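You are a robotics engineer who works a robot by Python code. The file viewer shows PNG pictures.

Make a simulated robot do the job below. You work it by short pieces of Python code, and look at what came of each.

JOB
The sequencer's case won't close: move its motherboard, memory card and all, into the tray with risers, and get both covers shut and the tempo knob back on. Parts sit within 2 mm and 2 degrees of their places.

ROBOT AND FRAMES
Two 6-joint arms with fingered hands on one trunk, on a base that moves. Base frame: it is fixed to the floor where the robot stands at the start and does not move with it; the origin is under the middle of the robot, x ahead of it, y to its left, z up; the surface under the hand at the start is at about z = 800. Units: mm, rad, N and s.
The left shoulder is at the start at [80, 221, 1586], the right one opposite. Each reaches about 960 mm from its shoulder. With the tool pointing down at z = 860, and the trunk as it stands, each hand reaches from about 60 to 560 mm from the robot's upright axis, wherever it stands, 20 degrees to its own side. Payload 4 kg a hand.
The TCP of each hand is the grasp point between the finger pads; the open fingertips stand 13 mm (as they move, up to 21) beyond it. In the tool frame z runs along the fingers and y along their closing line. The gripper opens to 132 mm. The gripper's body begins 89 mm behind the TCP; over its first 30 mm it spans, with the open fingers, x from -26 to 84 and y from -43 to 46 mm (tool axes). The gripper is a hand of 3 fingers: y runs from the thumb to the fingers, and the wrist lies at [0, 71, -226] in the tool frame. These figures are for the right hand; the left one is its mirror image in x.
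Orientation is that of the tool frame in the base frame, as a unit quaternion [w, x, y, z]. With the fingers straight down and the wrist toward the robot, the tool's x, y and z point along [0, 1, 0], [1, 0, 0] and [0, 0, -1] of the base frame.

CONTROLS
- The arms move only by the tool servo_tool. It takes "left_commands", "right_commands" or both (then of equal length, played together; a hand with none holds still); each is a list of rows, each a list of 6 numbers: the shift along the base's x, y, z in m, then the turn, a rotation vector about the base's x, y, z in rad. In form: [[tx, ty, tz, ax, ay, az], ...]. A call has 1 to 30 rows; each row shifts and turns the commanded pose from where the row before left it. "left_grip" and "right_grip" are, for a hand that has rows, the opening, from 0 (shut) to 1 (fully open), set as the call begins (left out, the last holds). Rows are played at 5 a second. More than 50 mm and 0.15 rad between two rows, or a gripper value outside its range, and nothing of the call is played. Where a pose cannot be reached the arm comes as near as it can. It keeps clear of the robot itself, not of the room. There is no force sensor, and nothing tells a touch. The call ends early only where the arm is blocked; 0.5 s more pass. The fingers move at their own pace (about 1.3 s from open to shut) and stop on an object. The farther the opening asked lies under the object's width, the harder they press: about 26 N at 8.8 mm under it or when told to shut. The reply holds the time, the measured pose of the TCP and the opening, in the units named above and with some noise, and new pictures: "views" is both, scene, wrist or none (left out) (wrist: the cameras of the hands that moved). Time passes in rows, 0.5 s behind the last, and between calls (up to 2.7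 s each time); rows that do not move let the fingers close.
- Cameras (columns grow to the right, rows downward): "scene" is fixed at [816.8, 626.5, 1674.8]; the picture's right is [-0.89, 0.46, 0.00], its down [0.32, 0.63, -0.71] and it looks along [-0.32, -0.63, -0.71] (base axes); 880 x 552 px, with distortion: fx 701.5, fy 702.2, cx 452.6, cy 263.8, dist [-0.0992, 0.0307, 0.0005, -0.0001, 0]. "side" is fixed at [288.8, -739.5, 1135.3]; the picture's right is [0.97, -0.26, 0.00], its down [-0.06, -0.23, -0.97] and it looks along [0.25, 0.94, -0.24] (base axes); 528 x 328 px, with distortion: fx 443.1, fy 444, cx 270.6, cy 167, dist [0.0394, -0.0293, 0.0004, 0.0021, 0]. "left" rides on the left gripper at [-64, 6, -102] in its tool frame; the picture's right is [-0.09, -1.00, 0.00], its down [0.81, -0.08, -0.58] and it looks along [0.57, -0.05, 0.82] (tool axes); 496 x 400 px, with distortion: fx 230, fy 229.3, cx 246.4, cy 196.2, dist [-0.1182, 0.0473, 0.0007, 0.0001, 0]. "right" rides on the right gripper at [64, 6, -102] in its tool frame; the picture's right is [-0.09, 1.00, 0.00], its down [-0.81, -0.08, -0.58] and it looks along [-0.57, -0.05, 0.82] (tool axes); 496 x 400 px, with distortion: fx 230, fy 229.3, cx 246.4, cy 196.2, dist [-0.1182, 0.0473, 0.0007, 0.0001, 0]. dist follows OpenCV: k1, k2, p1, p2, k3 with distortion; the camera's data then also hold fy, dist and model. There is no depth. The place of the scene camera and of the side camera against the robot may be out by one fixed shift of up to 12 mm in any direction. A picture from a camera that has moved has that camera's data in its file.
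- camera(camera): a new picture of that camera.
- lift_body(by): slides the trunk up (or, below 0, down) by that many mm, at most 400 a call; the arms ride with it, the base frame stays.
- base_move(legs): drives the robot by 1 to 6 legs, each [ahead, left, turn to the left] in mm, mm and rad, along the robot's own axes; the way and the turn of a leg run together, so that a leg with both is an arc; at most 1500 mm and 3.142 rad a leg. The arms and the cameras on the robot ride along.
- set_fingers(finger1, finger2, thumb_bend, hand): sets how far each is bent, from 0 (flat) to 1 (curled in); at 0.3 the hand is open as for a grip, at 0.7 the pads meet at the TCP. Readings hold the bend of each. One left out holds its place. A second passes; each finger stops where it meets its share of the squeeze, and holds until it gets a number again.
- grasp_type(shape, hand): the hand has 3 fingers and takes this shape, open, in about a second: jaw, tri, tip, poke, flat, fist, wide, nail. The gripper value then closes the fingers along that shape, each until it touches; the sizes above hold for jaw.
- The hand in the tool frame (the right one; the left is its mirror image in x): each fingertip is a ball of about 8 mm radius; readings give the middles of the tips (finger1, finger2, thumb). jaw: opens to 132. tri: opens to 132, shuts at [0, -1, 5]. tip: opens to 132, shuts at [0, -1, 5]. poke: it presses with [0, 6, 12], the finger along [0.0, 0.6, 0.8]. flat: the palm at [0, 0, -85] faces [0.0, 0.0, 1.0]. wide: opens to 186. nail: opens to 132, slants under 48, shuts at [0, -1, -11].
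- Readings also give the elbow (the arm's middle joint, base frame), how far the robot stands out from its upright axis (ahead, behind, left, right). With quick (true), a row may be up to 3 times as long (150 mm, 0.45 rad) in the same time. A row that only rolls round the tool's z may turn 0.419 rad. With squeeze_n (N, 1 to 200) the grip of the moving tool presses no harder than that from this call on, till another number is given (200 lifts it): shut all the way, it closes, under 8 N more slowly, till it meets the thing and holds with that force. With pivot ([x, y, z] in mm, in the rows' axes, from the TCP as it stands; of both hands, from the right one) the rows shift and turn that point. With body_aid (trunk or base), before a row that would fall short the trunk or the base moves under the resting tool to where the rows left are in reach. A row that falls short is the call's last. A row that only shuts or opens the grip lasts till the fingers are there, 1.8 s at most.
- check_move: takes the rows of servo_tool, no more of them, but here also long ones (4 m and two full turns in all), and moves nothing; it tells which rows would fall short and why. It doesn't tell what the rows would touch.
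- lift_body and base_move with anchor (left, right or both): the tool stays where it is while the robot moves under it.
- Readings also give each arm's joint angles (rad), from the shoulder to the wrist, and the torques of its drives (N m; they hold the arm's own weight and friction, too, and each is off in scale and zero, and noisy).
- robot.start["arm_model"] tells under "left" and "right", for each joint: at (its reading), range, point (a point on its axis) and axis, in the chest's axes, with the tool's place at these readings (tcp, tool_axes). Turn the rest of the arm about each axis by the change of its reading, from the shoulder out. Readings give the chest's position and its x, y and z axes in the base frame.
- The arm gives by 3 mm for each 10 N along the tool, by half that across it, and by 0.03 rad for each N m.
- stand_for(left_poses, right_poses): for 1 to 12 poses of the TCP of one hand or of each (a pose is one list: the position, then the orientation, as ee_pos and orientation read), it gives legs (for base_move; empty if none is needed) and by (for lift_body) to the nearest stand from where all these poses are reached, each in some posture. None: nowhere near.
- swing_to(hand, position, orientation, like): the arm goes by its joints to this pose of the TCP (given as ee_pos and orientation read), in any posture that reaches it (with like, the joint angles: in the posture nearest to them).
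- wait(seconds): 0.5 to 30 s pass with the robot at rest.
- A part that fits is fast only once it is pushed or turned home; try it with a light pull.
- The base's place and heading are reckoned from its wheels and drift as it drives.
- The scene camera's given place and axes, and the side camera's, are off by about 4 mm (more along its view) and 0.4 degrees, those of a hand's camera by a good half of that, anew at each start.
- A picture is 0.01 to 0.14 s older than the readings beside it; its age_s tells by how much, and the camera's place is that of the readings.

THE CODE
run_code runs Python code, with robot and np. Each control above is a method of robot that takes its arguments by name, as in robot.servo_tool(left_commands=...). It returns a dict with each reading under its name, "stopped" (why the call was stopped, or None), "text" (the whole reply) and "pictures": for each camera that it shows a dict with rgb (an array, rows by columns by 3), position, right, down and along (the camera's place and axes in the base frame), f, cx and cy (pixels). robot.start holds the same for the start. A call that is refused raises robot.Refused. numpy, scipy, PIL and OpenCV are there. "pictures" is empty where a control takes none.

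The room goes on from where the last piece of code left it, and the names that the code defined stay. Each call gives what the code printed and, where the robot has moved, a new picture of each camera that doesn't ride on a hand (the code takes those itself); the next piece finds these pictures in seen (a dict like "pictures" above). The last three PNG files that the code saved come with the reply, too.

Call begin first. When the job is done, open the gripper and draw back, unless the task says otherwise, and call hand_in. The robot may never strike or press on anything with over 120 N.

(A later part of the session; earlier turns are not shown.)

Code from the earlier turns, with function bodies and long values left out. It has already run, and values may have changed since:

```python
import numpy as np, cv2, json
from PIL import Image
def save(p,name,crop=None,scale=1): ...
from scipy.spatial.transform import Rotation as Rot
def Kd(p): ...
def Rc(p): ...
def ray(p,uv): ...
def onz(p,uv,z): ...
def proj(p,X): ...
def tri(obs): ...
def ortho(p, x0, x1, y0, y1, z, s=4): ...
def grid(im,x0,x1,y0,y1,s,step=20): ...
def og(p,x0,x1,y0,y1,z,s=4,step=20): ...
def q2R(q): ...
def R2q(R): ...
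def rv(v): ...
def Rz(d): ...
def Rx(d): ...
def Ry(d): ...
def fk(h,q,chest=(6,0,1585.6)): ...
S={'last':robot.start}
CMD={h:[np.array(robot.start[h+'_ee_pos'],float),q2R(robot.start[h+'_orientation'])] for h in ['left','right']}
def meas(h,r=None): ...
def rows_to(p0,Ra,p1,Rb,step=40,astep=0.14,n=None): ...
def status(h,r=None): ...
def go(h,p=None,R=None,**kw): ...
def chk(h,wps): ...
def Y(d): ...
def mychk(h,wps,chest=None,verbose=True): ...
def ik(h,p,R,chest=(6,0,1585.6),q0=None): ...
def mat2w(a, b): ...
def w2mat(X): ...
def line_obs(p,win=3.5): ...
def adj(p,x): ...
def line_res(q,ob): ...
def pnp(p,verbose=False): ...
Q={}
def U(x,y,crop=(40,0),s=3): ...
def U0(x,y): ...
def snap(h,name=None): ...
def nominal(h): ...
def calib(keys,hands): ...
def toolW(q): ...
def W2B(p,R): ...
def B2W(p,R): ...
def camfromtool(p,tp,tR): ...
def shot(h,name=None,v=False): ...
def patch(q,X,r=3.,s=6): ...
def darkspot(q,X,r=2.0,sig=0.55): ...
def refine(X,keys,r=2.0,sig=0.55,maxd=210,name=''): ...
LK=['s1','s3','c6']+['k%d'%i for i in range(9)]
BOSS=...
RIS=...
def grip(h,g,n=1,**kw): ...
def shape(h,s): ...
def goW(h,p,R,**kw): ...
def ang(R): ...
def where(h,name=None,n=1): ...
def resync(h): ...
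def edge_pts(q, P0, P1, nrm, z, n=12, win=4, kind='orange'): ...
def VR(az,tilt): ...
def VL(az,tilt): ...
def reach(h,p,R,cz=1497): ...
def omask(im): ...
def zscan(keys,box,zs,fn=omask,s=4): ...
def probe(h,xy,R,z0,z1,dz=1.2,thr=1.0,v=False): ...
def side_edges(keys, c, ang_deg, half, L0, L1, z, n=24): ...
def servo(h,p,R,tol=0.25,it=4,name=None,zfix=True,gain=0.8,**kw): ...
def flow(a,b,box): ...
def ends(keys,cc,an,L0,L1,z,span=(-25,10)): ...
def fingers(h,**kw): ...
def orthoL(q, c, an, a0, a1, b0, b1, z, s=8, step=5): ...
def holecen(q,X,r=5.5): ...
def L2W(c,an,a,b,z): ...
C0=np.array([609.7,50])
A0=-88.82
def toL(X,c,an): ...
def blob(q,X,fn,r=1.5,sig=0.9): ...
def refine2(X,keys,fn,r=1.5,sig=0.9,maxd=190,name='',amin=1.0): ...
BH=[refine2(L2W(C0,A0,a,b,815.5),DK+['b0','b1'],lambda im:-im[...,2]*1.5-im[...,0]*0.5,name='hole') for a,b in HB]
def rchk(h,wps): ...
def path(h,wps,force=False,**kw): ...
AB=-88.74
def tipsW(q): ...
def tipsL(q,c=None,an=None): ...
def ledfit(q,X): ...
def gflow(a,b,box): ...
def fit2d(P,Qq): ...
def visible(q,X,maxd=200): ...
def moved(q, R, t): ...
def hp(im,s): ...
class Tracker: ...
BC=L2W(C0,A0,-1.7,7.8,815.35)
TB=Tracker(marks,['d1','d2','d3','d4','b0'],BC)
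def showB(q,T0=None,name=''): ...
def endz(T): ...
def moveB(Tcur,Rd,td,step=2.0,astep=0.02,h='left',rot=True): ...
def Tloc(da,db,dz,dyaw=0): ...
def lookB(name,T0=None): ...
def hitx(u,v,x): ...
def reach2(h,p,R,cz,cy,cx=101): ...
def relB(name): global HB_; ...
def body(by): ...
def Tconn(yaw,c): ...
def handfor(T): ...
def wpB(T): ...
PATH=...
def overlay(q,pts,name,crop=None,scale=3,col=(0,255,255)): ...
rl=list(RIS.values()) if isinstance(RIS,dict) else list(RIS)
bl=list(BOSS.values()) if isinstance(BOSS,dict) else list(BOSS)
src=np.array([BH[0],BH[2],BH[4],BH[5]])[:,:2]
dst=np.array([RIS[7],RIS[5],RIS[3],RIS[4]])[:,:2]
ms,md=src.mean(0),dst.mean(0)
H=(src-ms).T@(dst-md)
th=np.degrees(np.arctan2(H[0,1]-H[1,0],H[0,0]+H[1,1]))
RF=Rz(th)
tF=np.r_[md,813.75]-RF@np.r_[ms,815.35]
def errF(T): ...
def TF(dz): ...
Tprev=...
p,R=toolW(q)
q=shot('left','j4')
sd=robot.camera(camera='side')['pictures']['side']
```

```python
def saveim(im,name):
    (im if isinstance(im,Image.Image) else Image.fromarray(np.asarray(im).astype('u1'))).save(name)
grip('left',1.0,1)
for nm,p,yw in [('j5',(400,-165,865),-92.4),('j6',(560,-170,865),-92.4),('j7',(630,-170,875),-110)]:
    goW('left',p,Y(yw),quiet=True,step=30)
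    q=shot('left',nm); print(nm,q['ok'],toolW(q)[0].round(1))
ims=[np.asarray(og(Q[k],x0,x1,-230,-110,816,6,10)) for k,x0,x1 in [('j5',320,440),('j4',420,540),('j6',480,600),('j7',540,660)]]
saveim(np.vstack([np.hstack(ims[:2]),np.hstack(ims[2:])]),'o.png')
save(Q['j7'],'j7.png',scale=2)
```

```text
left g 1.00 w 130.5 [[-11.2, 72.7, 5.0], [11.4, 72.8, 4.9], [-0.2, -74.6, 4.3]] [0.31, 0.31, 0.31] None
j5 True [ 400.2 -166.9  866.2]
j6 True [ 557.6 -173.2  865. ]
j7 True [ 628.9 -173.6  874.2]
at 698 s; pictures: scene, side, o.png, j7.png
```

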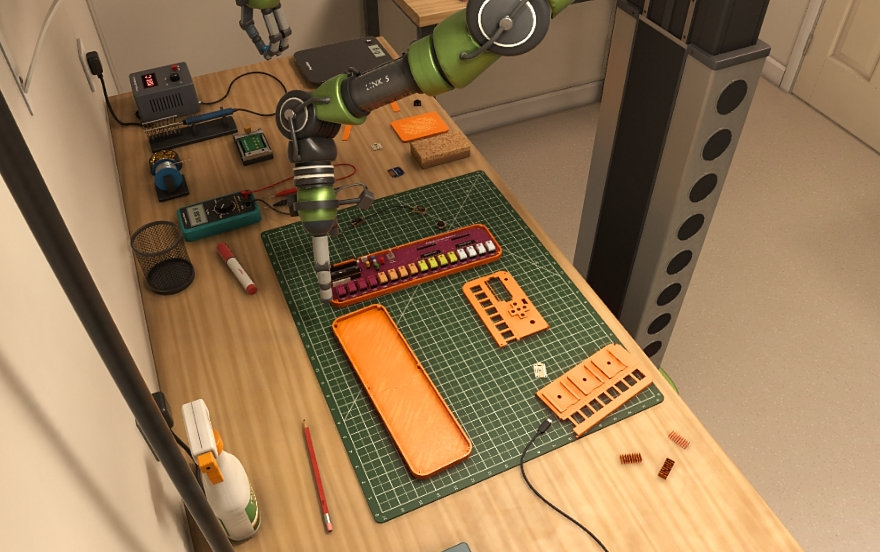

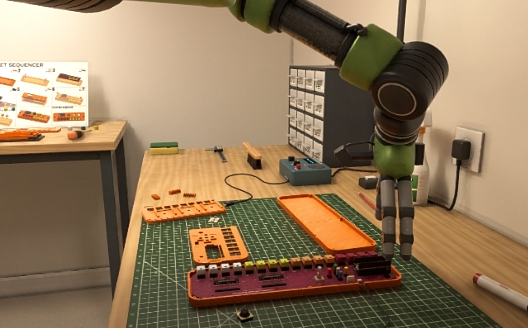

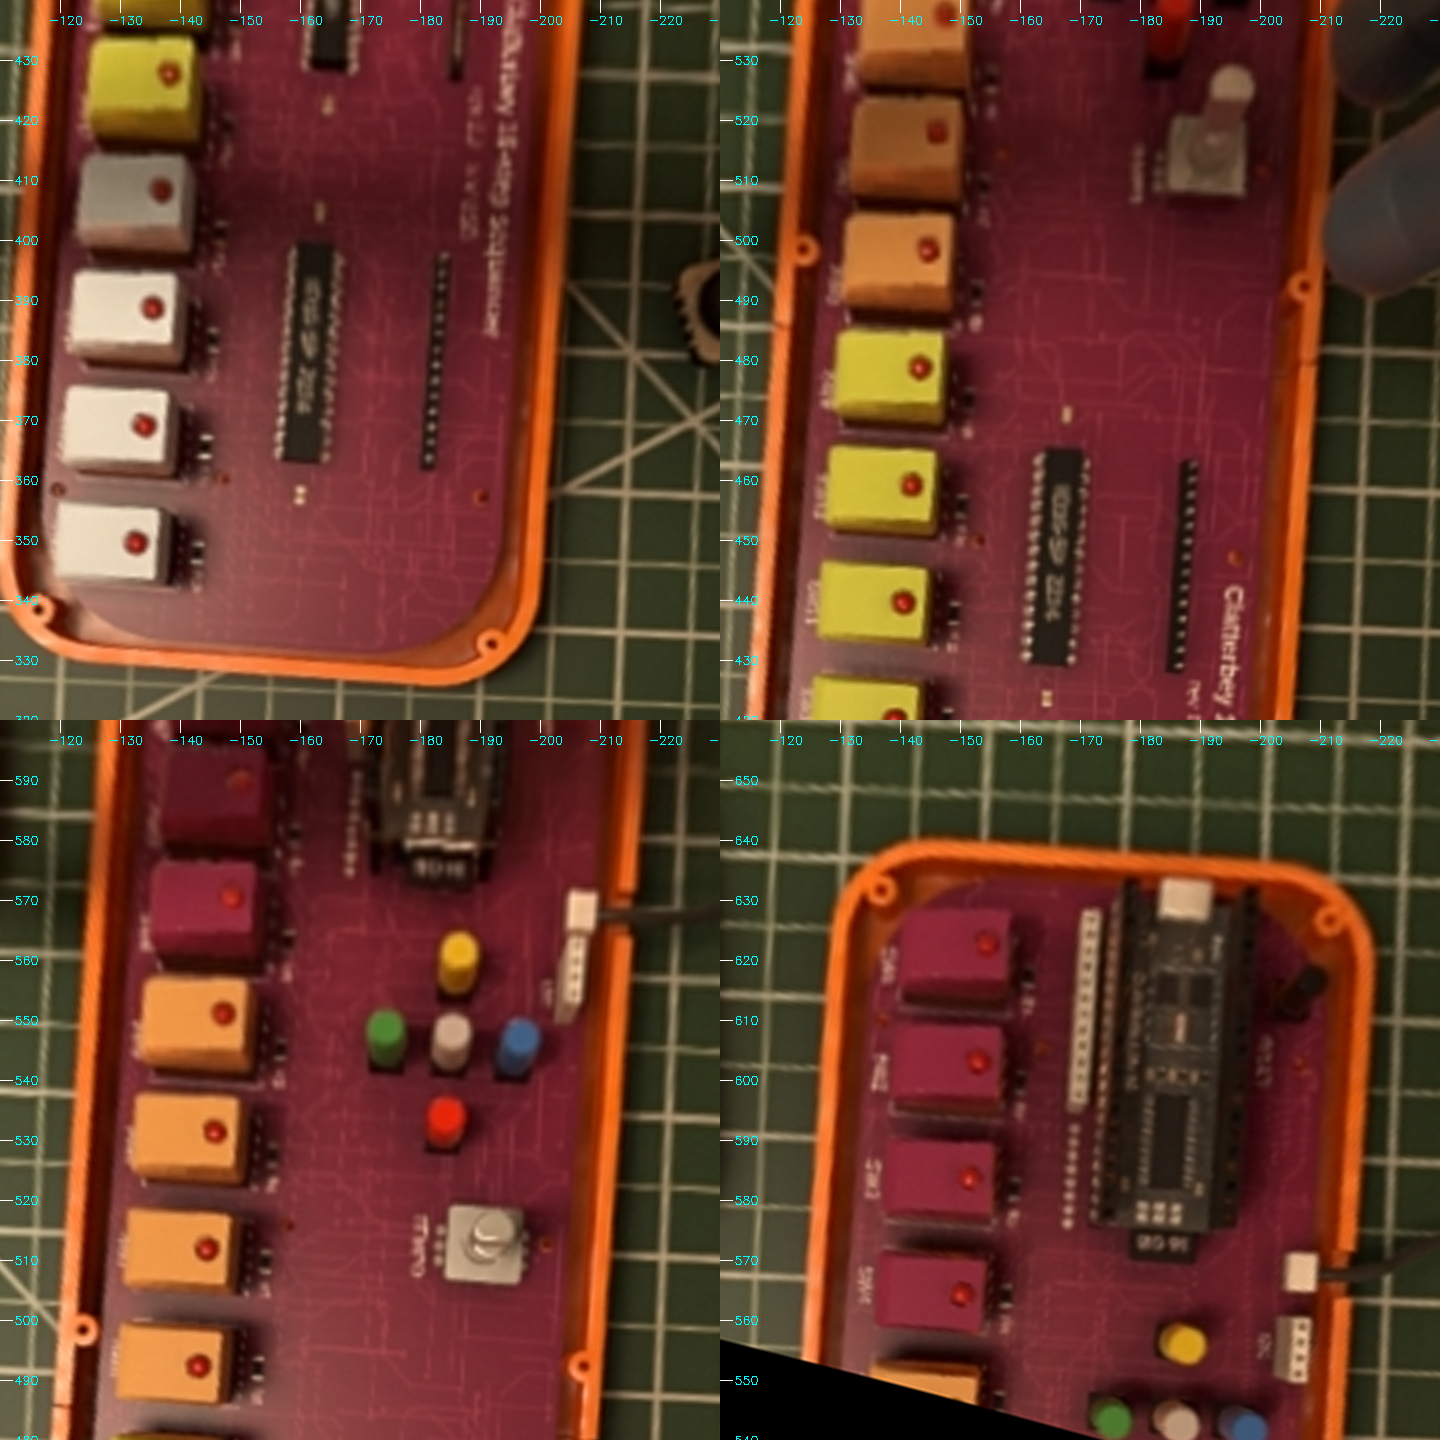

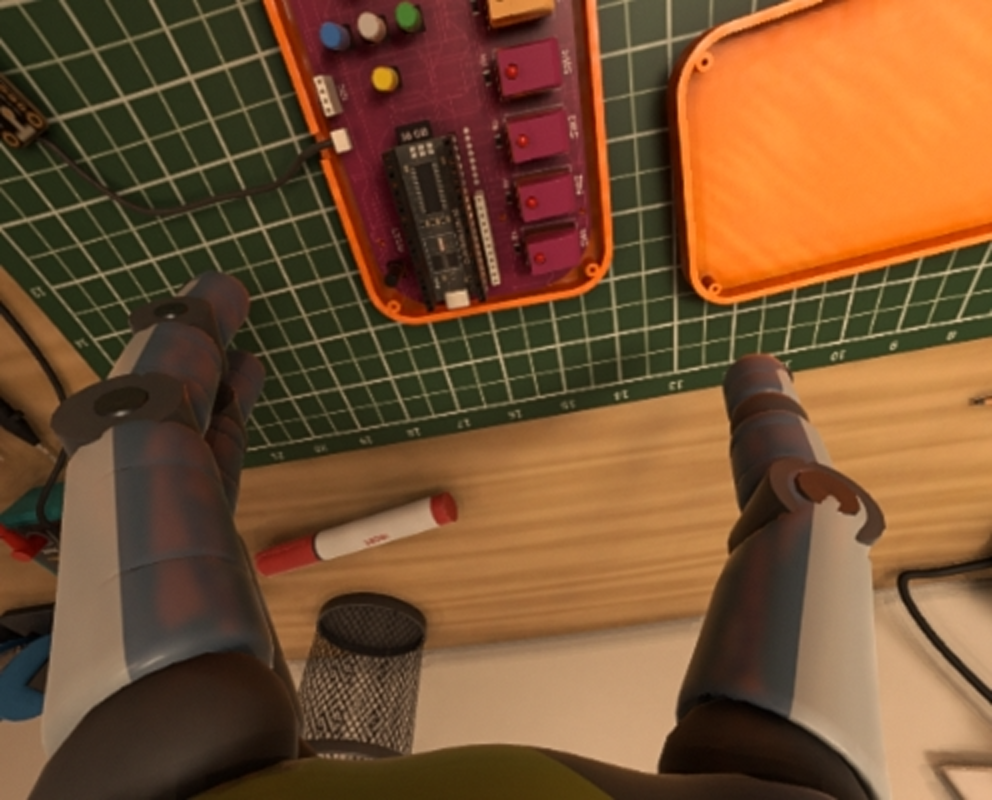

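```python
JK=['j4','j5','j6','j7']
def bossfit(keys,guess,maxd=190):
    out=[]
    for g in guess:
        L=[]
        for k in keys:
            q=Q[k]; X=np.array([g[0],g[1],816.05])
            if visible(q,X,maxd):
                Xs,a=darkspot(q,X,1.5)
                if a>5: L.append(Xs[:2])
        print(np.round(L,2).tolist()); out.append(np.mean(L,0) if L else None)
    return out
NB=bossfit(JK,[(631.7,-136.6),(626.6,-211.3),(498.3,-123.8),(492.3,-207.1),(332.8,-191.8),(336.9,-117)])
OB=bossfit(LK,[BOSS[0],BOSS[1],BOSS[2],BOSS[3],BOSS[4],(337.6,-129.6)])
```

```text
[[631.64, -136.79]]
[[626.54, -211.74]]
[[498.36, -123.74], [498.36, -123.74]]
[[492.24, -207.54], [492.24, -207.29]]
[[332.61, -191.99]]
[[338.34, -116.44]]
[[631.25, -142.16]]
[]
[[497.82, -132.54], [497.95, -132.54], [497.82, -132.41], [497.7, -132.41], [497.7, -132.41]]
[[493.78, -216.24], [493.65, -216.24]]
[[333.84, -205.01]]
[[337.54, -129.16]]
at 698 s; pictures: none, as the robot has not moved
```

```python
ii=[0,2,3,4,5]
th,tt,res=fit2d([OB[i] for i in ii],[NB[i] for i in ii]); print('tray moved rot',th,'res',res)
RT=Rz(th); tT=np.r_[tt,0]
print('tray centre shift',RT@np.array([483.6,-173,816])+tT-np.array([483.6,-173,816]))
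RF0,tF0=RF.copy(),tF.copy()
RF=RT@RF0; tF=RT@tF0+tT
print('target BC',RF@BC+tF,'yaw',AB+86.39+th)
for k in JK:
    T=TB.fit(Q[k],RF,tF)
    if T is not None: print(k,TB.last); errF(T)
```

```text
tray moved rot -1.4571254235644222 res 0.09888598648548452
tray centre shift [-0.40180403  9.10746736 -0.        ]
target BC [ 483.37260008 -155.7872386   813.75      ] yaw -3.8071254235644165
j4 (20, np.float64(0.06568542470233041))
    err xyz [-0.12  0.56  0.16] rot xyz [-0.15  0.14 -0.37] z at ends/sides [0.5, -0.06, 0.28, 0.16]
j5 (37, np.float64(0.1085372421213151))
    err xyz [-0.26  0.49  0.2 ] rot xyz [-0.17  0.06 -0.27] z at ends/sides [0.36, 0.16, 0.33, 0.2]
j6 (14, np.float64(0.0775414043138909))
    err xyz [-0.15  0.41  0.44] rot xyz [-0.36  0.22 -0.22] z at ends/sides [1.0, 0.16, 0.71, 0.43]
j7 (5, np.float64(0.0355803912186019))
    err xyz [ 0.85  1.17 -6.95] rot xyz [-0.21 -3.16 -0.64] z at ends/sides [-13.77, -0.18, -6.87, -6.86]
at 698 s; pictures: none, as the robot has not moved
```

```python
AN=AB+86.39+th   # new tray axis
def NW(a,b,z):  # old-case local coords -> W at the target seat in the new tray
    P=RF@L2W(C0,A0,a,b,815.35)+tF; P[2]=z; return P
print(AN,NW(0,0,0),NW(-85,-12,0),NW(31,-25,0))
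for cy in (-147,-52):
  for cz in (1584,1520):
    for yawp,yawq in ((-169,-183.8),(11,-3.8)):
        L=[]
        for p,yw in [((335,176,812),yawp),((335,176,870),yawp),((370,0,870),(yawp+yawq)/2),((400,-170,870),yawq),((400,-170,824),yawq)]:
            e,m,qq=reach2('left',p,Y(yw),cz,cy); L.append(round(float(m),2) if e<1 else 'X')
        print(cy,cz,yawp,L)
print(S['last']['left_joint angles'])
```

```text
-3.8071254235644165 [ 484.54008572 -163.68451517    0.        ] [ 398.9222632  -169.89647672    0.        ] [ 513.77456579 -190.72790947    0.        ]
-147 1584 -169 ['X', 'X', 0.6, 0.86, 0.86]
-147 1584 11 [0.18, 0.0, 0.0, 0.11, 0.25]
-147 1520 -169 ['X', 'X', 0.54, 0.78, 0.86]
-147 1520 11 ['X', 'X', 'X', 'X', 0.05]
-52 1584 -169 [0.5, 0.36, 0.76, 0.72, 0.72]
-52 1584 11 [0.17, 0.0, 0.09, 0.23, 0.41]
-52 1520 -169 [0.35, 0.28, 0.65, 0.72, 0.72]
-52 1520 11 ['X', 'X', 'X', 0.04, 0.17]
[-0.634, 0.6, 0.0, 0.476, -0.684, -1.365, -1.042]
at 698 s; pictures: none, as the robot has not moved
```

```python
goW('left',(520,-120,930),Y(-130),quiet=True)
goW('left',(420,20,930),Y(-169),quiet=True)
r=robot.base_move(legs=[[0,97,0]]); S['last']=r
print(r['stopped'],r['robot x, y, heading'],r['chest position'])
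resync('left'); resync('right')
body(-50)
for nm,p,yw in [('l0',(340,150,860),-169),('l1',(390,120,860),-140),('l2',(310,130,865),-175),('l3',(400,180,860),-120),('l4',(440,200,860),-100)]:
    try:
        goW('left',p,Y(yw),quiet=True,step=30)
    except RuntimeError as e:
        print(nm,e); continue
    q=shot('left',nm); print(nm,q['ok'],toolW(q)[0].round(1))
save(Q['l0'],'l0.png',scale=2)
save(Q['l3'],'l3.png',scale=2)
```

```text
None [99.1, -53.2, 0.004] [100.0, -54.1, 1584.2]
chest [99.0, -50.0, 1535.0] [-787.0, 53.0] None
l0 True [338.3 149.5 859.8]
l1 True [388.9 119.5 859.8]
l2 True [309.4 129.  865.1]
l3 True [399.8 179.7 860. ]
l4 True [439.8 198.6 861.4]
at 716 s; pictures: scene, side, l0.png, l3.png
```

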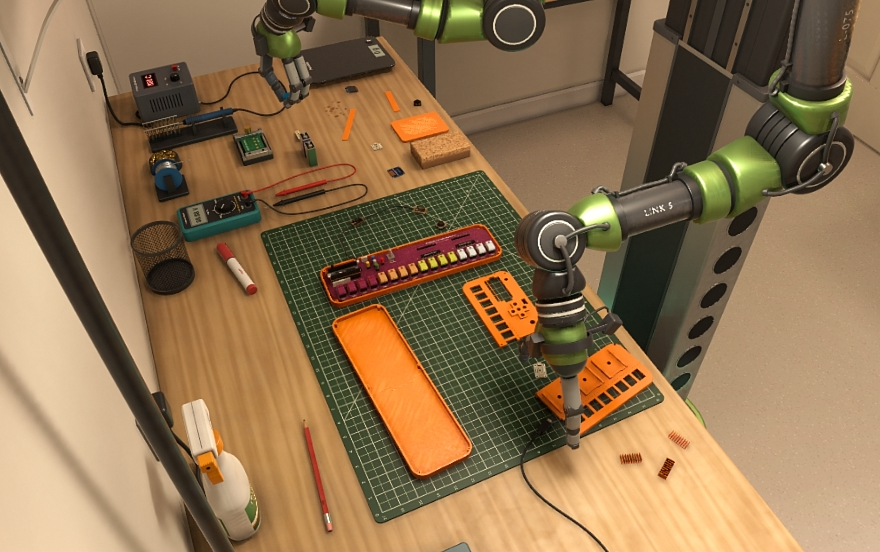

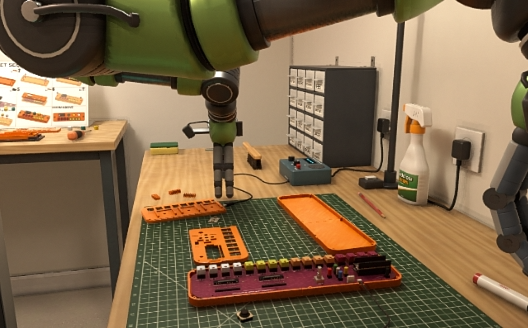

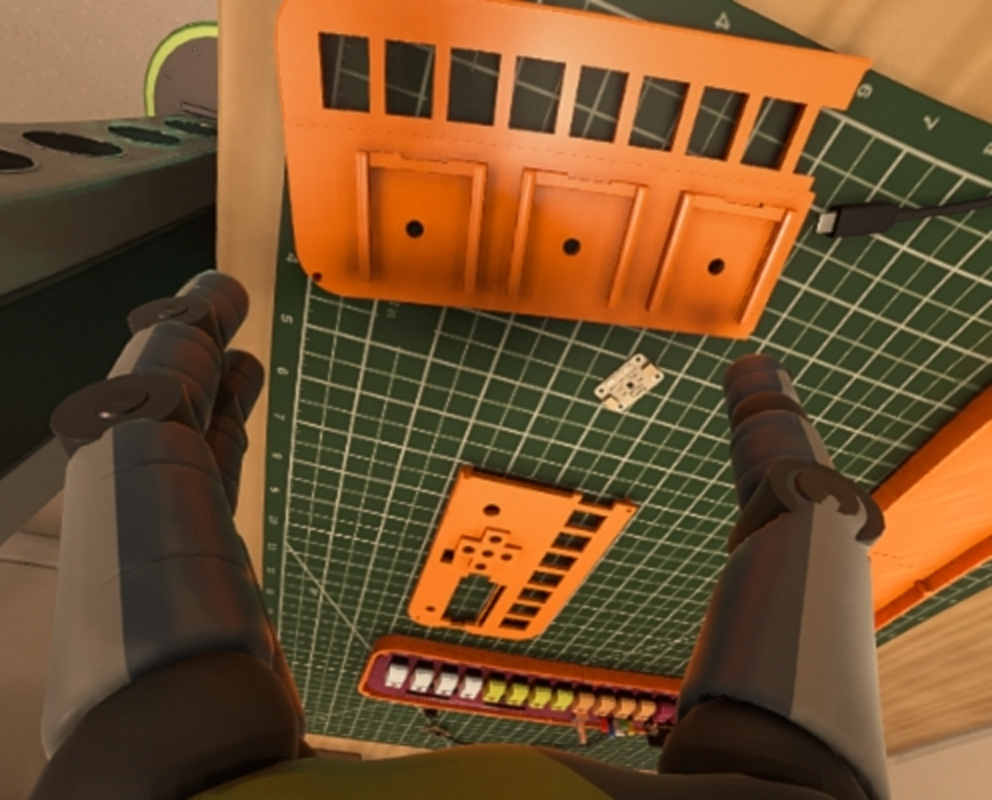

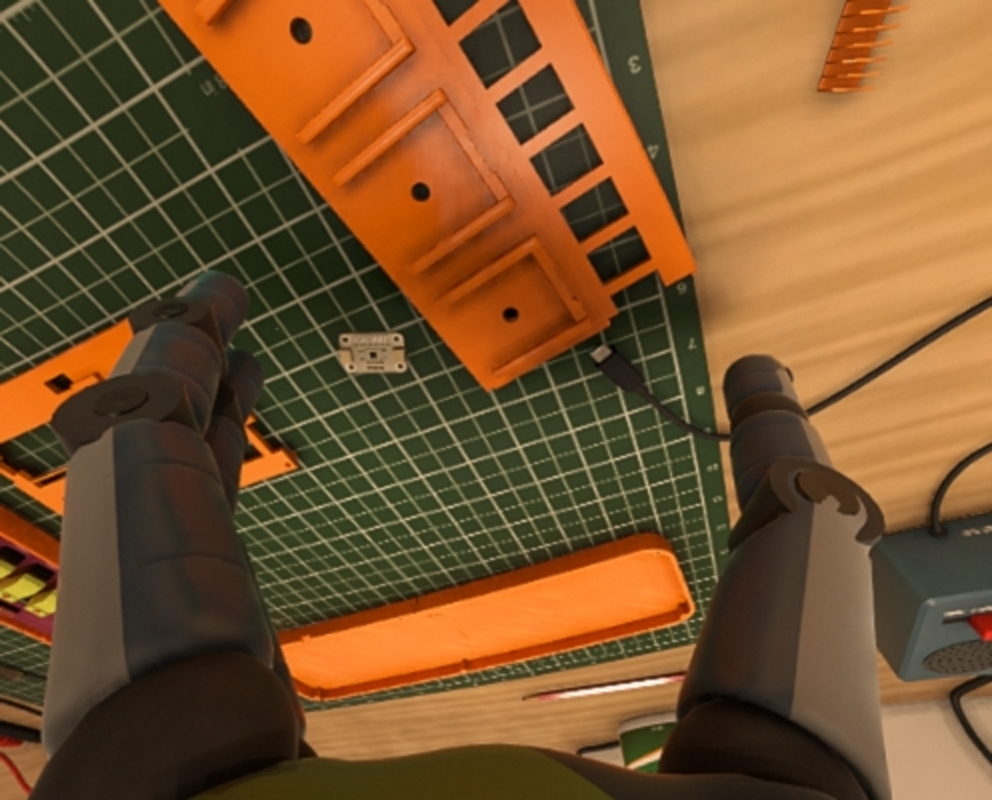

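```python
LKc=['l0','l1','l2','l3','l4']
ims=[np.asarray(og(Q[k],250,450,120,260,810.7,4,10)) for k in ['l0','l1','l2']]
saveim(np.hstack(ims),'o.png')
H3=[]
for uv in [(207.5,114.5),(286,123),(358,133)]:
    X=onz(Q['l0'],uv,810.7); X=np.array(X).ravel()
    H3.append(refine2(X,LKc,lambda im:-im[...,0],r=2.5,sig=1.9,maxd=230,name='h'))
```

```text
h [307.43 166.   811.97] [-122.2  -299.82] 3 0.22
h [358.19 174.36 811.6 ] [-129.51 -248.9 ] 5 0.22
h [408.62 182.82 811.44] [-136.93 -198.3 ] 5 0.14
at 716 s; pictures: o.png
```

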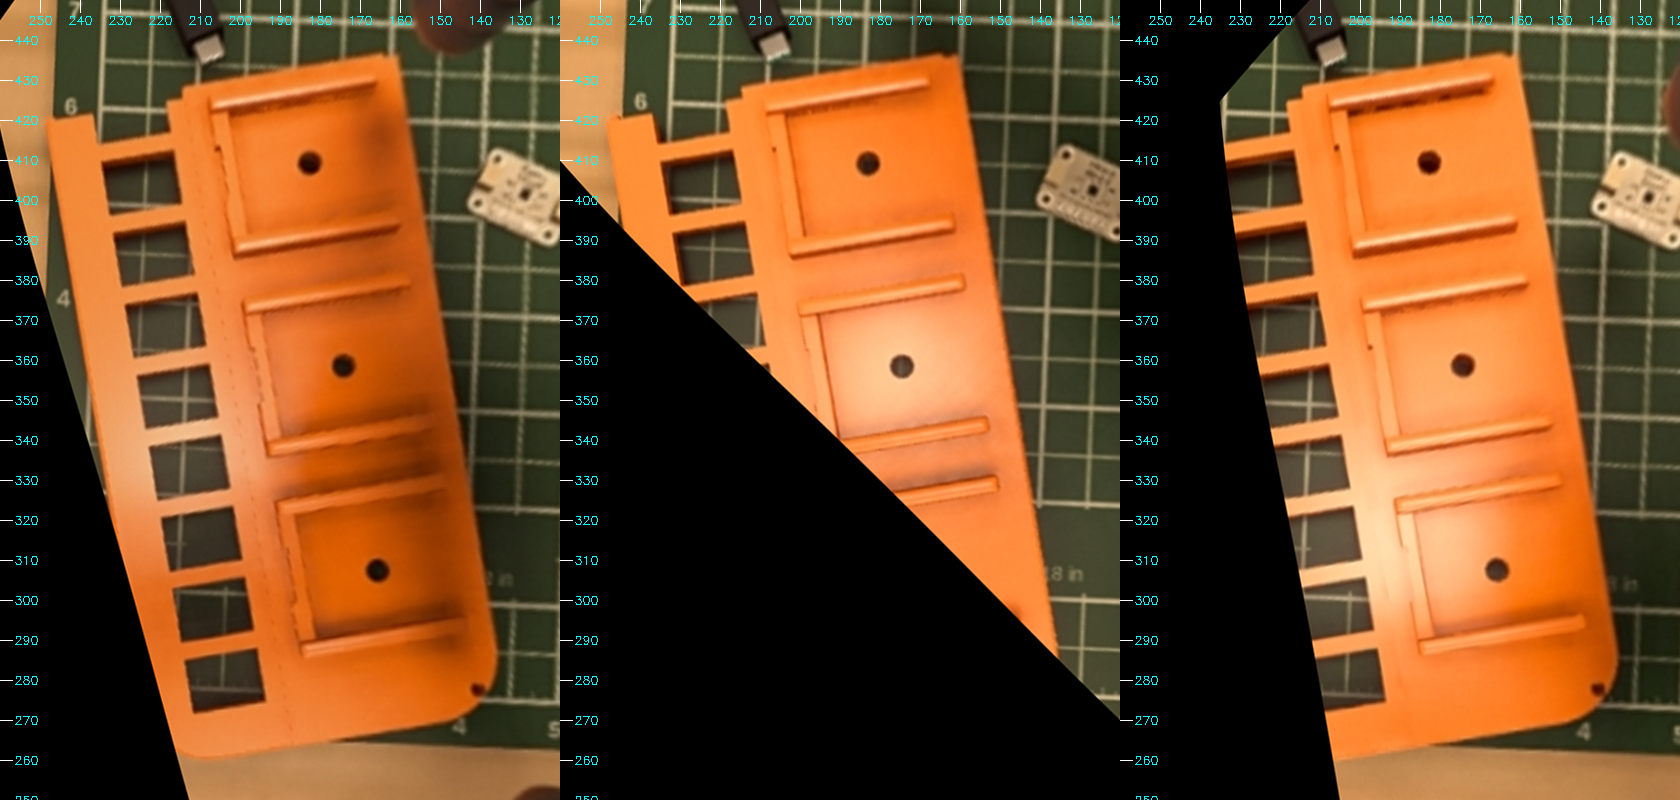

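```python
CL=np.array([358.19,174.36]); AL=9.44
for k in ['l0']:
    saveim(orthoL(Q[k],CL,AL,-95,80,-28,70,811.6,8,5),'o.png')
# profile across the rails, from two sides
save(Q['l3'],'z.png',crop=(130,20,310,200),scale=6)
```

```text
at 716 s; pictures: o.png, z.png
```

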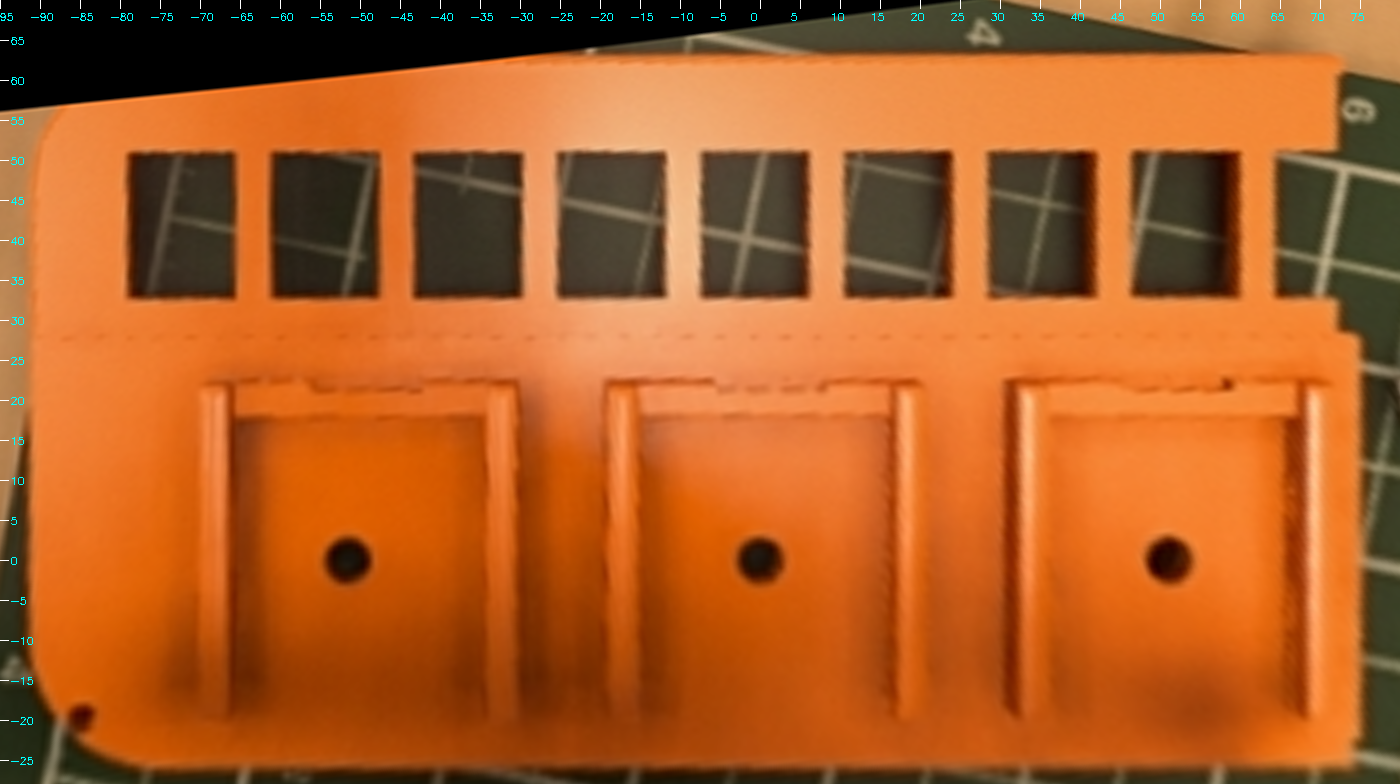

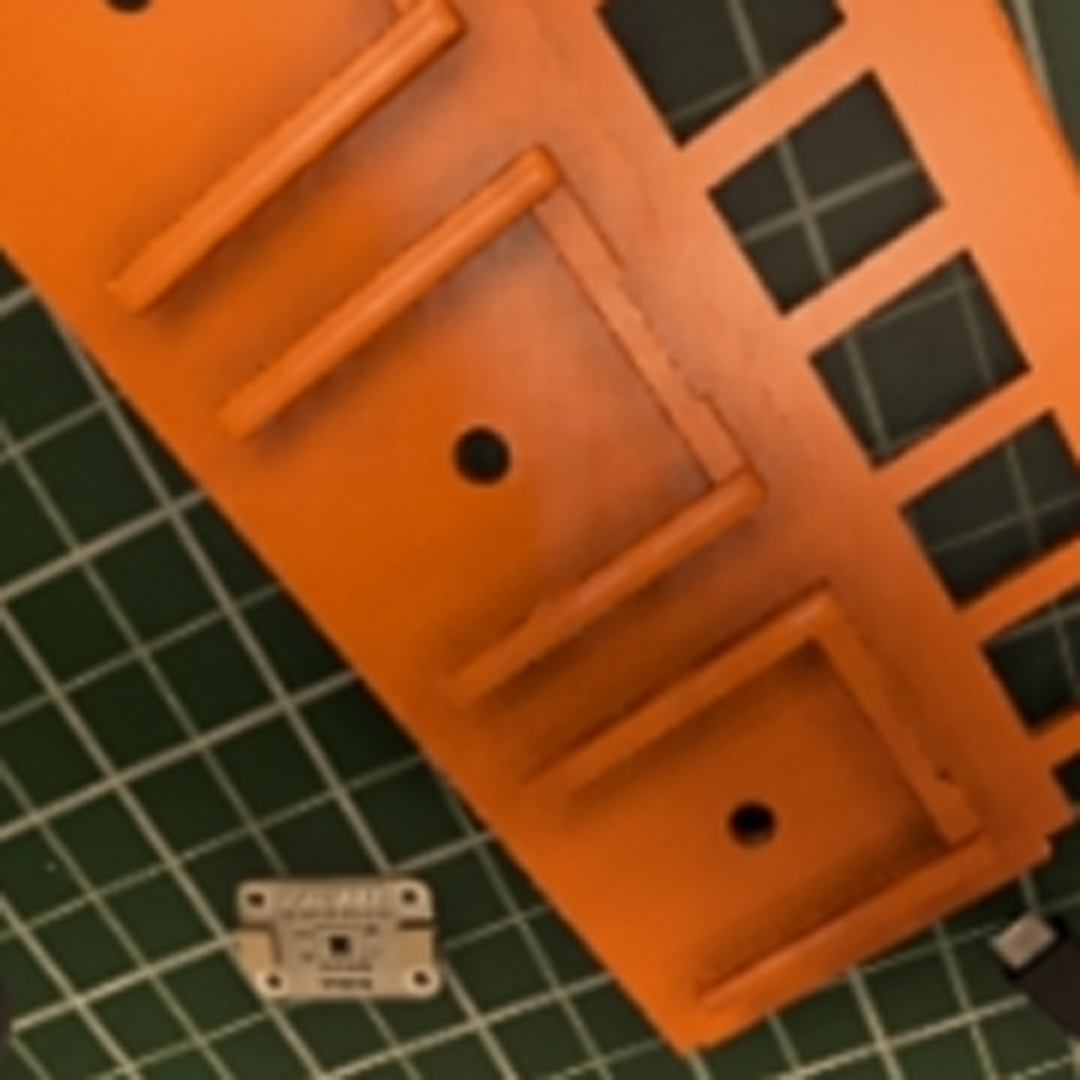

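```python
rows=[]
for z in (811.6,813.6,815.6):
    rows.append(np.hstack([orthoL(Q[k],CL,AL,-40,-8,-26,28,z,7,5) for k in ['l0','l1','l2','l3']]+[orthoL(Q[k],CL,AL,10,42,-26,28,z,7,5) for k in ['l0','l3','l4']]))
saveim(np.vstack(rows),'o.png')
for k in LKc: print(k,np.round(toL(Q[k]['position'],CL,AL),1),round(Q[k]['position'][2],1))
```

```text
l0 [-30.9  42.8] 961.5
l1 [-16.5  -6.9] 961.4
l2 [-56.6  27.6] 966.9
l3 [-11.9  34.5] 961.5
l4 [21.8 26.3] 963.0
at 716 s; pictures: o.png
```

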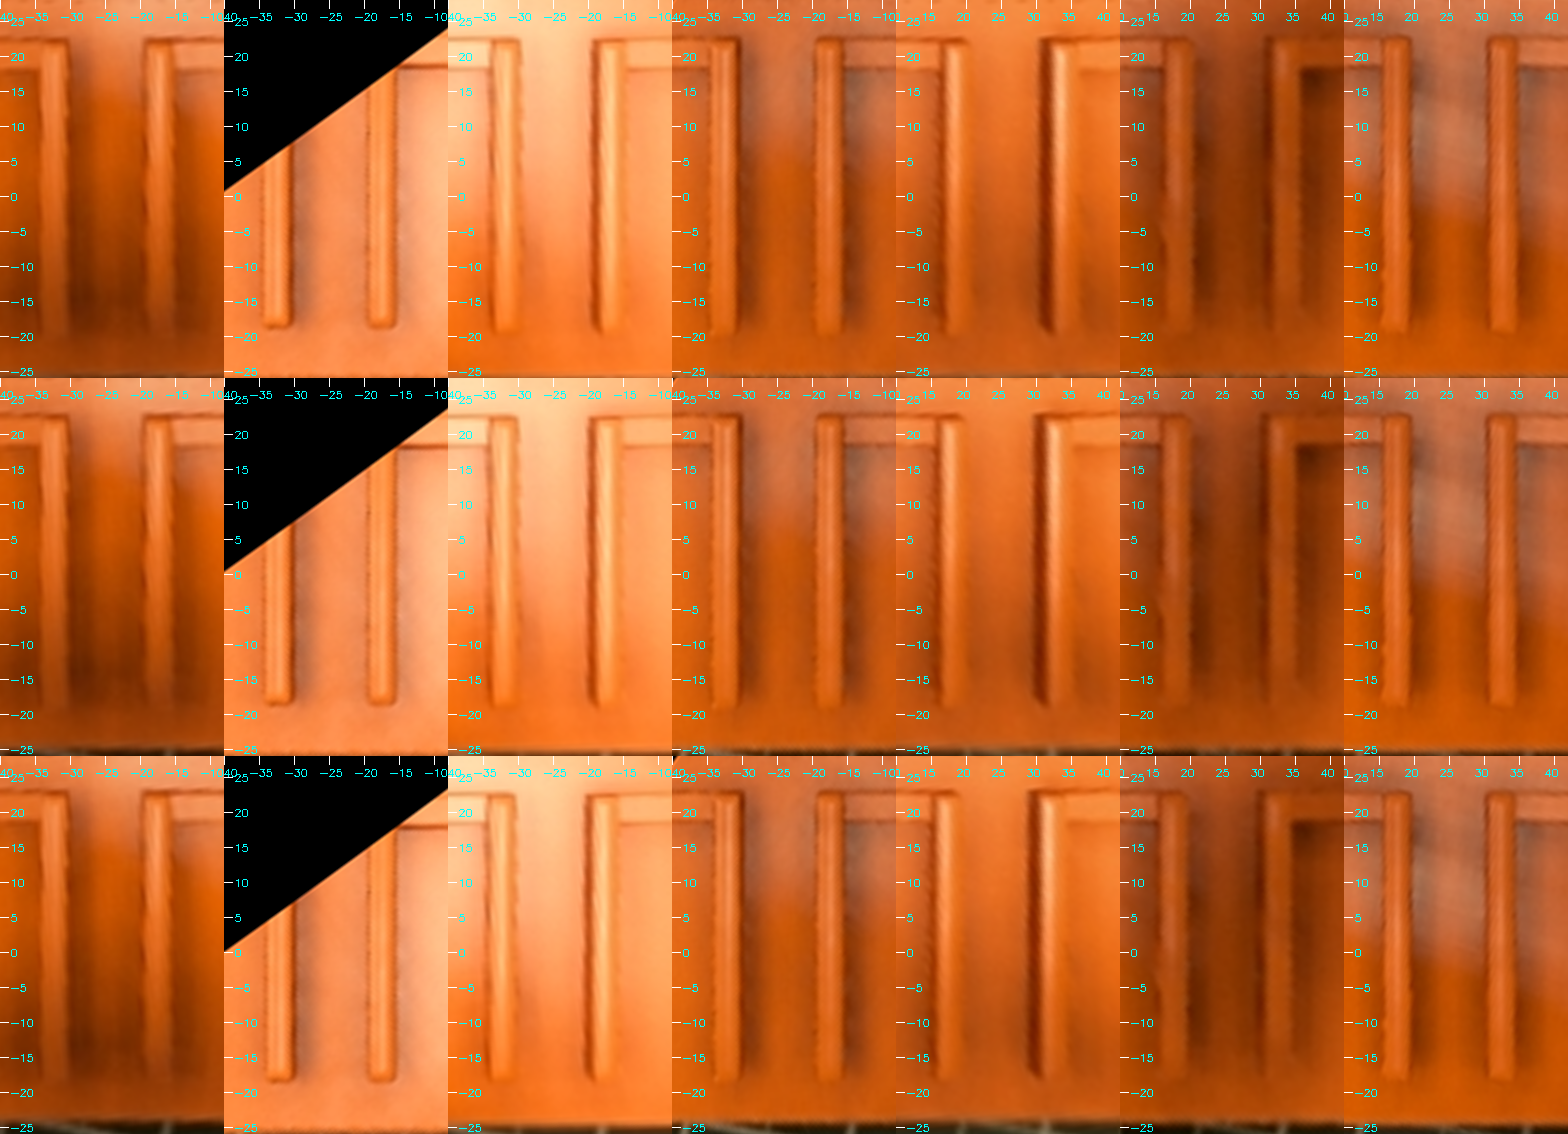

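```python
RCV=Y(AL-180)@Rx(-0.8)
gC=L2W(CL,AL,-24.8,0.0,0)
print(gC)
goW('left',(380,170,870),Y(-150),quiet=True)
shape('left','nail'); grip('left',0.19,1)
gC[2]=835
q=servo('left',gC,RCV,name='m0L',step=25)
gC[2]=818
q=servo('left',gC,RCV,name='m1L',step=6)
print(np.round([np.r_[toL(t,CL,AL),t[2]] for t in tipsW(q)],1))
save(q,'m.png',scale=2)
saveim(orthoL(q,CL,AL,-95,80,-28,70,811.3,8,5),'o.png')
```

```text
[333.72584413 170.29243594   0.        ]
left nail 131.1 [[-11.2, 72.7, 5.0], [11.4, 72.8, 4.9], [0.1, -74.9, 3.6]] [0.3, 0.3, 0.3]
left g 0.19 w 25.5 [[-12.7, 19.9, -11.7], [12.6, 19.9, -10.9], [-0.2, -21.1, -13.4]] [0.69, 0.69, 0.48] None
left at [333.56 169.35 834.78] err [0.17 0.95 0.22] [ 0.23 -0.23 -0.2 ] off [ 1.  -0.3  0. ] n 799
left at [333.46 170.44 817.46] err [ 0.27 -0.15  0.54] [ 0.15 -0.19 -0.06] off [0.9 0.9 0. ] n 730
[[-45.1  12.8 827.7]
 [-44.8 -11.6 828.1]
 [ -3.    0.1 829.8]]
at 730 s; pictures: scene, side, m.png, o.png
```

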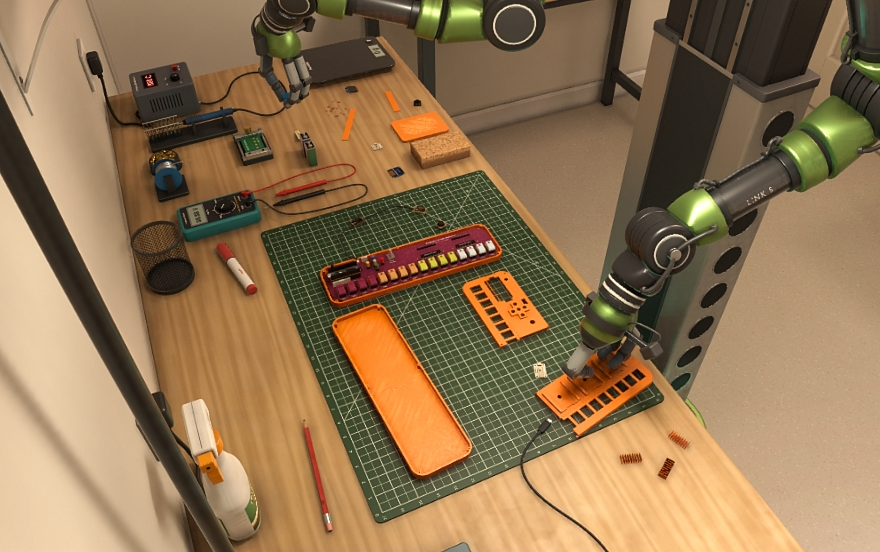

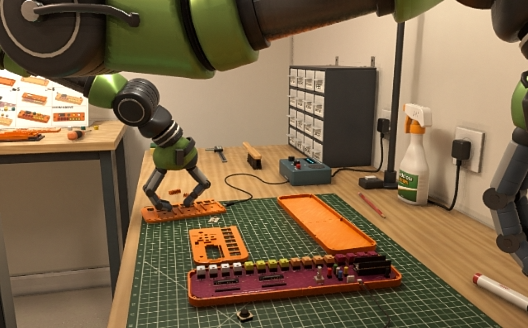

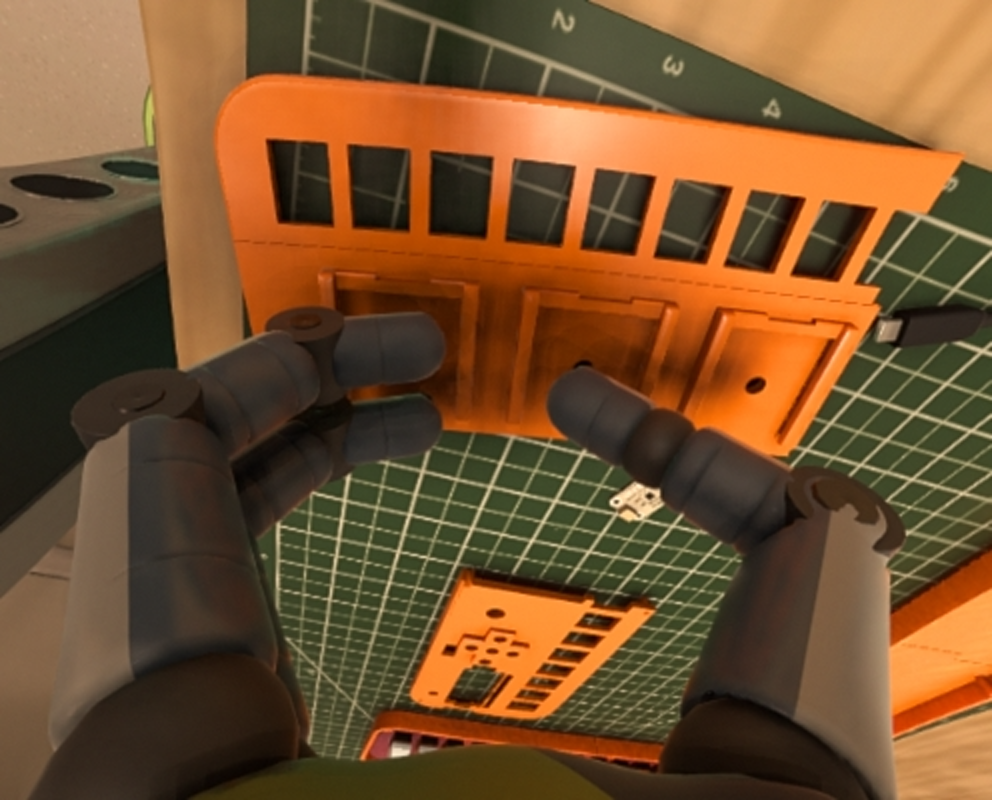

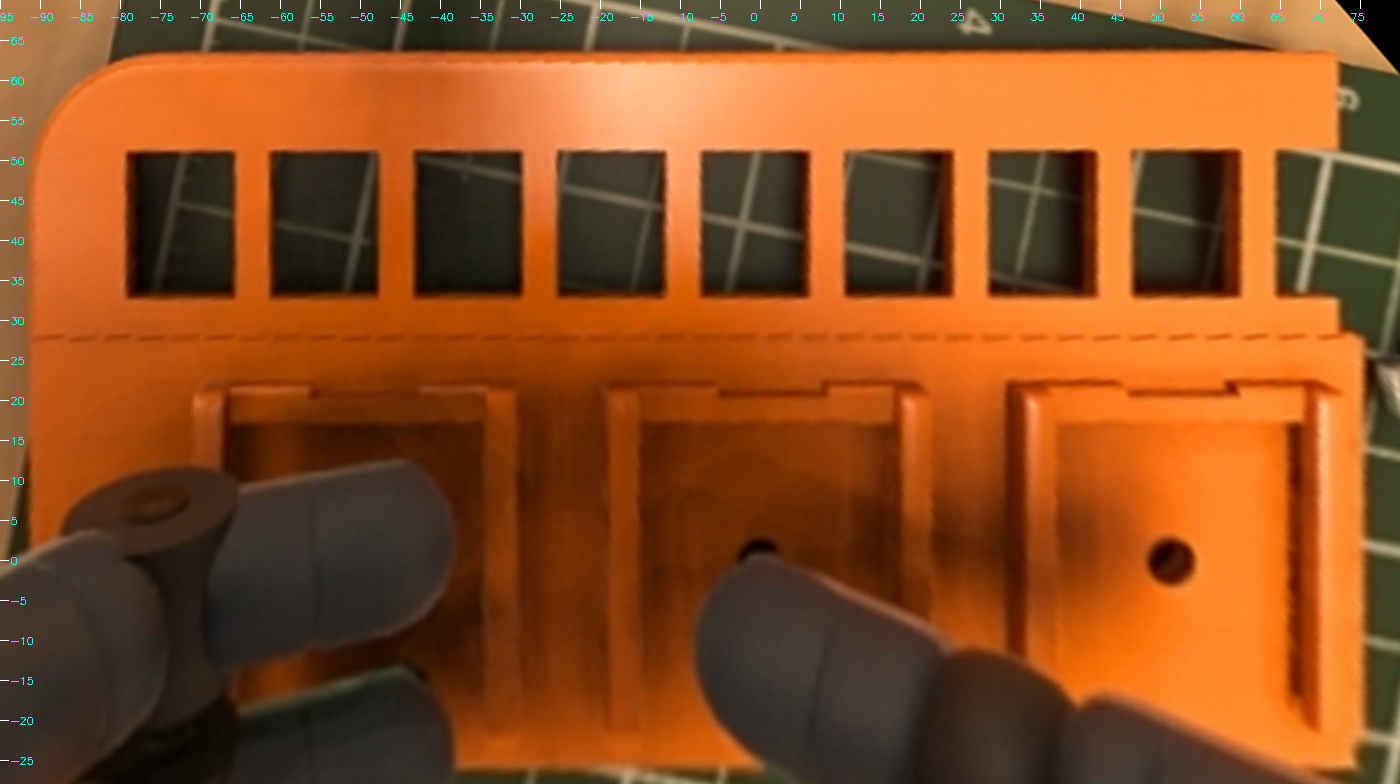

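```python
def covfn(im,s):
    return np.clip(np.minimum(im[...,0]-im[...,1],2*(im[...,1]-im[...,2])),10,70).astype('f4')
def covfn(im,s):
    return np.clip(im[...,0]-im[...,2],60,120).astype('f4')+0.05*hp(im,s)
ZC=811.3
mk=[(L2W(CL,AL,-72.3+17.97*i+da,b,ZC),2.2) for i in range(8) for da in(-6.75,6.75) for b in(32.8,51.1)]
mk+=[(L2W(CL,AL,51.3,0,ZC),4.0),(L2W(CL,AL,64.6,32.8,ZC),2.2),(L2W(CL,AL,64.6,51.1,ZC),2.2)]
CC=L2W(CL,AL,-9,42,ZC)
gC[2]=813.0
q=servo('left',gC,RCV,name='m2L',step=2.5,it=2)
TC=Tracker(mk,['m2L'],CC,fn=covfn); print(len(TC.m))
def showC(name,T0=None):
    q=shot('left',name); T=TC.fit(q,*(T0 or ()))
    if T is None: return
    R,t=T; c=R@CC+t; w=np.degrees(Rot.from_matrix(Rz(-AL)@R@Rz(AL)).as_rotvec())
    print(name,'tcp',toolW(q)[0].round(2),'cover dpos',np.round(np.r_[toL(c,CC,AL),c[2]-CC[2]],2),'rpy',np.round(w,2),TC.last[0],'w',S['last']['left_grip_width']); return T
for z in (811.6,810.3):
    gC[2]=z; goW('left',gC,RCV,quiet=True,step=1.0)
    T=showC('m3L')
```

```text
left at [333.63 170.48 812.7 ] err [ 0.1  -0.19  0.3 ] [ 0.16 -0.2  -0.05] off [0.9 0.8 0.1] n 704
35
m3L tcp [333.08 170.88 811.17] cover dpos [-0.01  0.01 -0.04] rpy [ 0.03 -0.03  0.01] 35 w 24.1
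m3L tcp [333.56 170.77 810.89] cover dpos [-0.01  0.02  0.12] rpy [-0.16  0.08 -0.02] 35 w 24.1
at 733 s; pictures: scene, side
```

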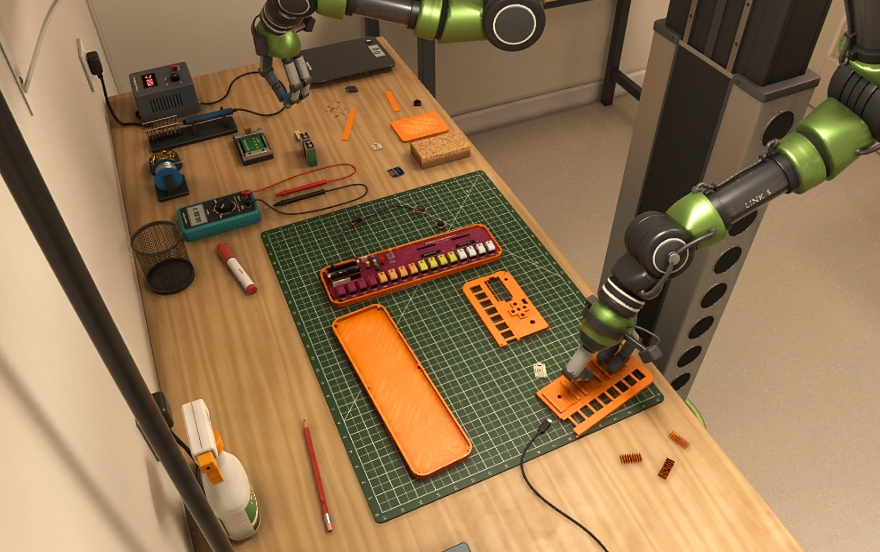

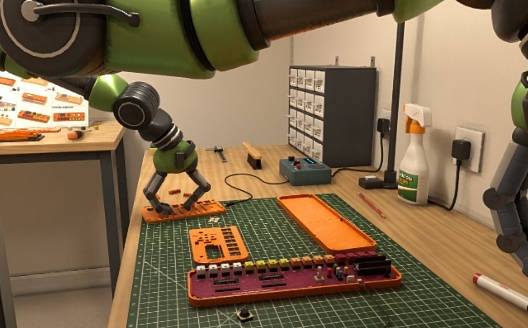

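```python
gC[2]=809.9; goW('left',gC,RCV,quiet=True,step=1.0)
T=showC('m4L')
grip('left',0,8,squeeze_n=6)
T=showC('m5L',T)
path('left',[(CMD['left'][0]+np.array([0,0,3.5]),CMD['left'][1])],step=1.2,quiet=True)
T=showC('m6L',T); print(S['last']['left_fingertips'])
save(Q['m6L'],'m.png',scale=2)
```

```text
m4L tcp [333.75 170.86 810.54] cover dpos [-0.01  0.02 -0.  ] rpy [ 0.04  0.01 -0.  ] 35 w 24.6
left g 0.00 w 11.2 [[-12.0, 14.5, -11.3], [12.3, 14.0, -10.3], [-0.5, -13.4, -13.4]] [0.72, 0.72, 0.54] None
m5L tcp [333.08 170.96 810.83] cover dpos [1.5  0.01 0.09] rpy [-0.13  0.05 -0.23] 35 w 11.2
m6L tcp [333.46 170.9  813.07] cover dpos [ 2.12 -0.13  1.29] rpy [-0.03  0.97 -0.12] 35 w 11.1
[[-11.5, 13.1, -11.8], [11.3, 12.5, -11.1], [-0.5, -13.4, -13.4]]
at 738 s; pictures: scene, side, m.png
```

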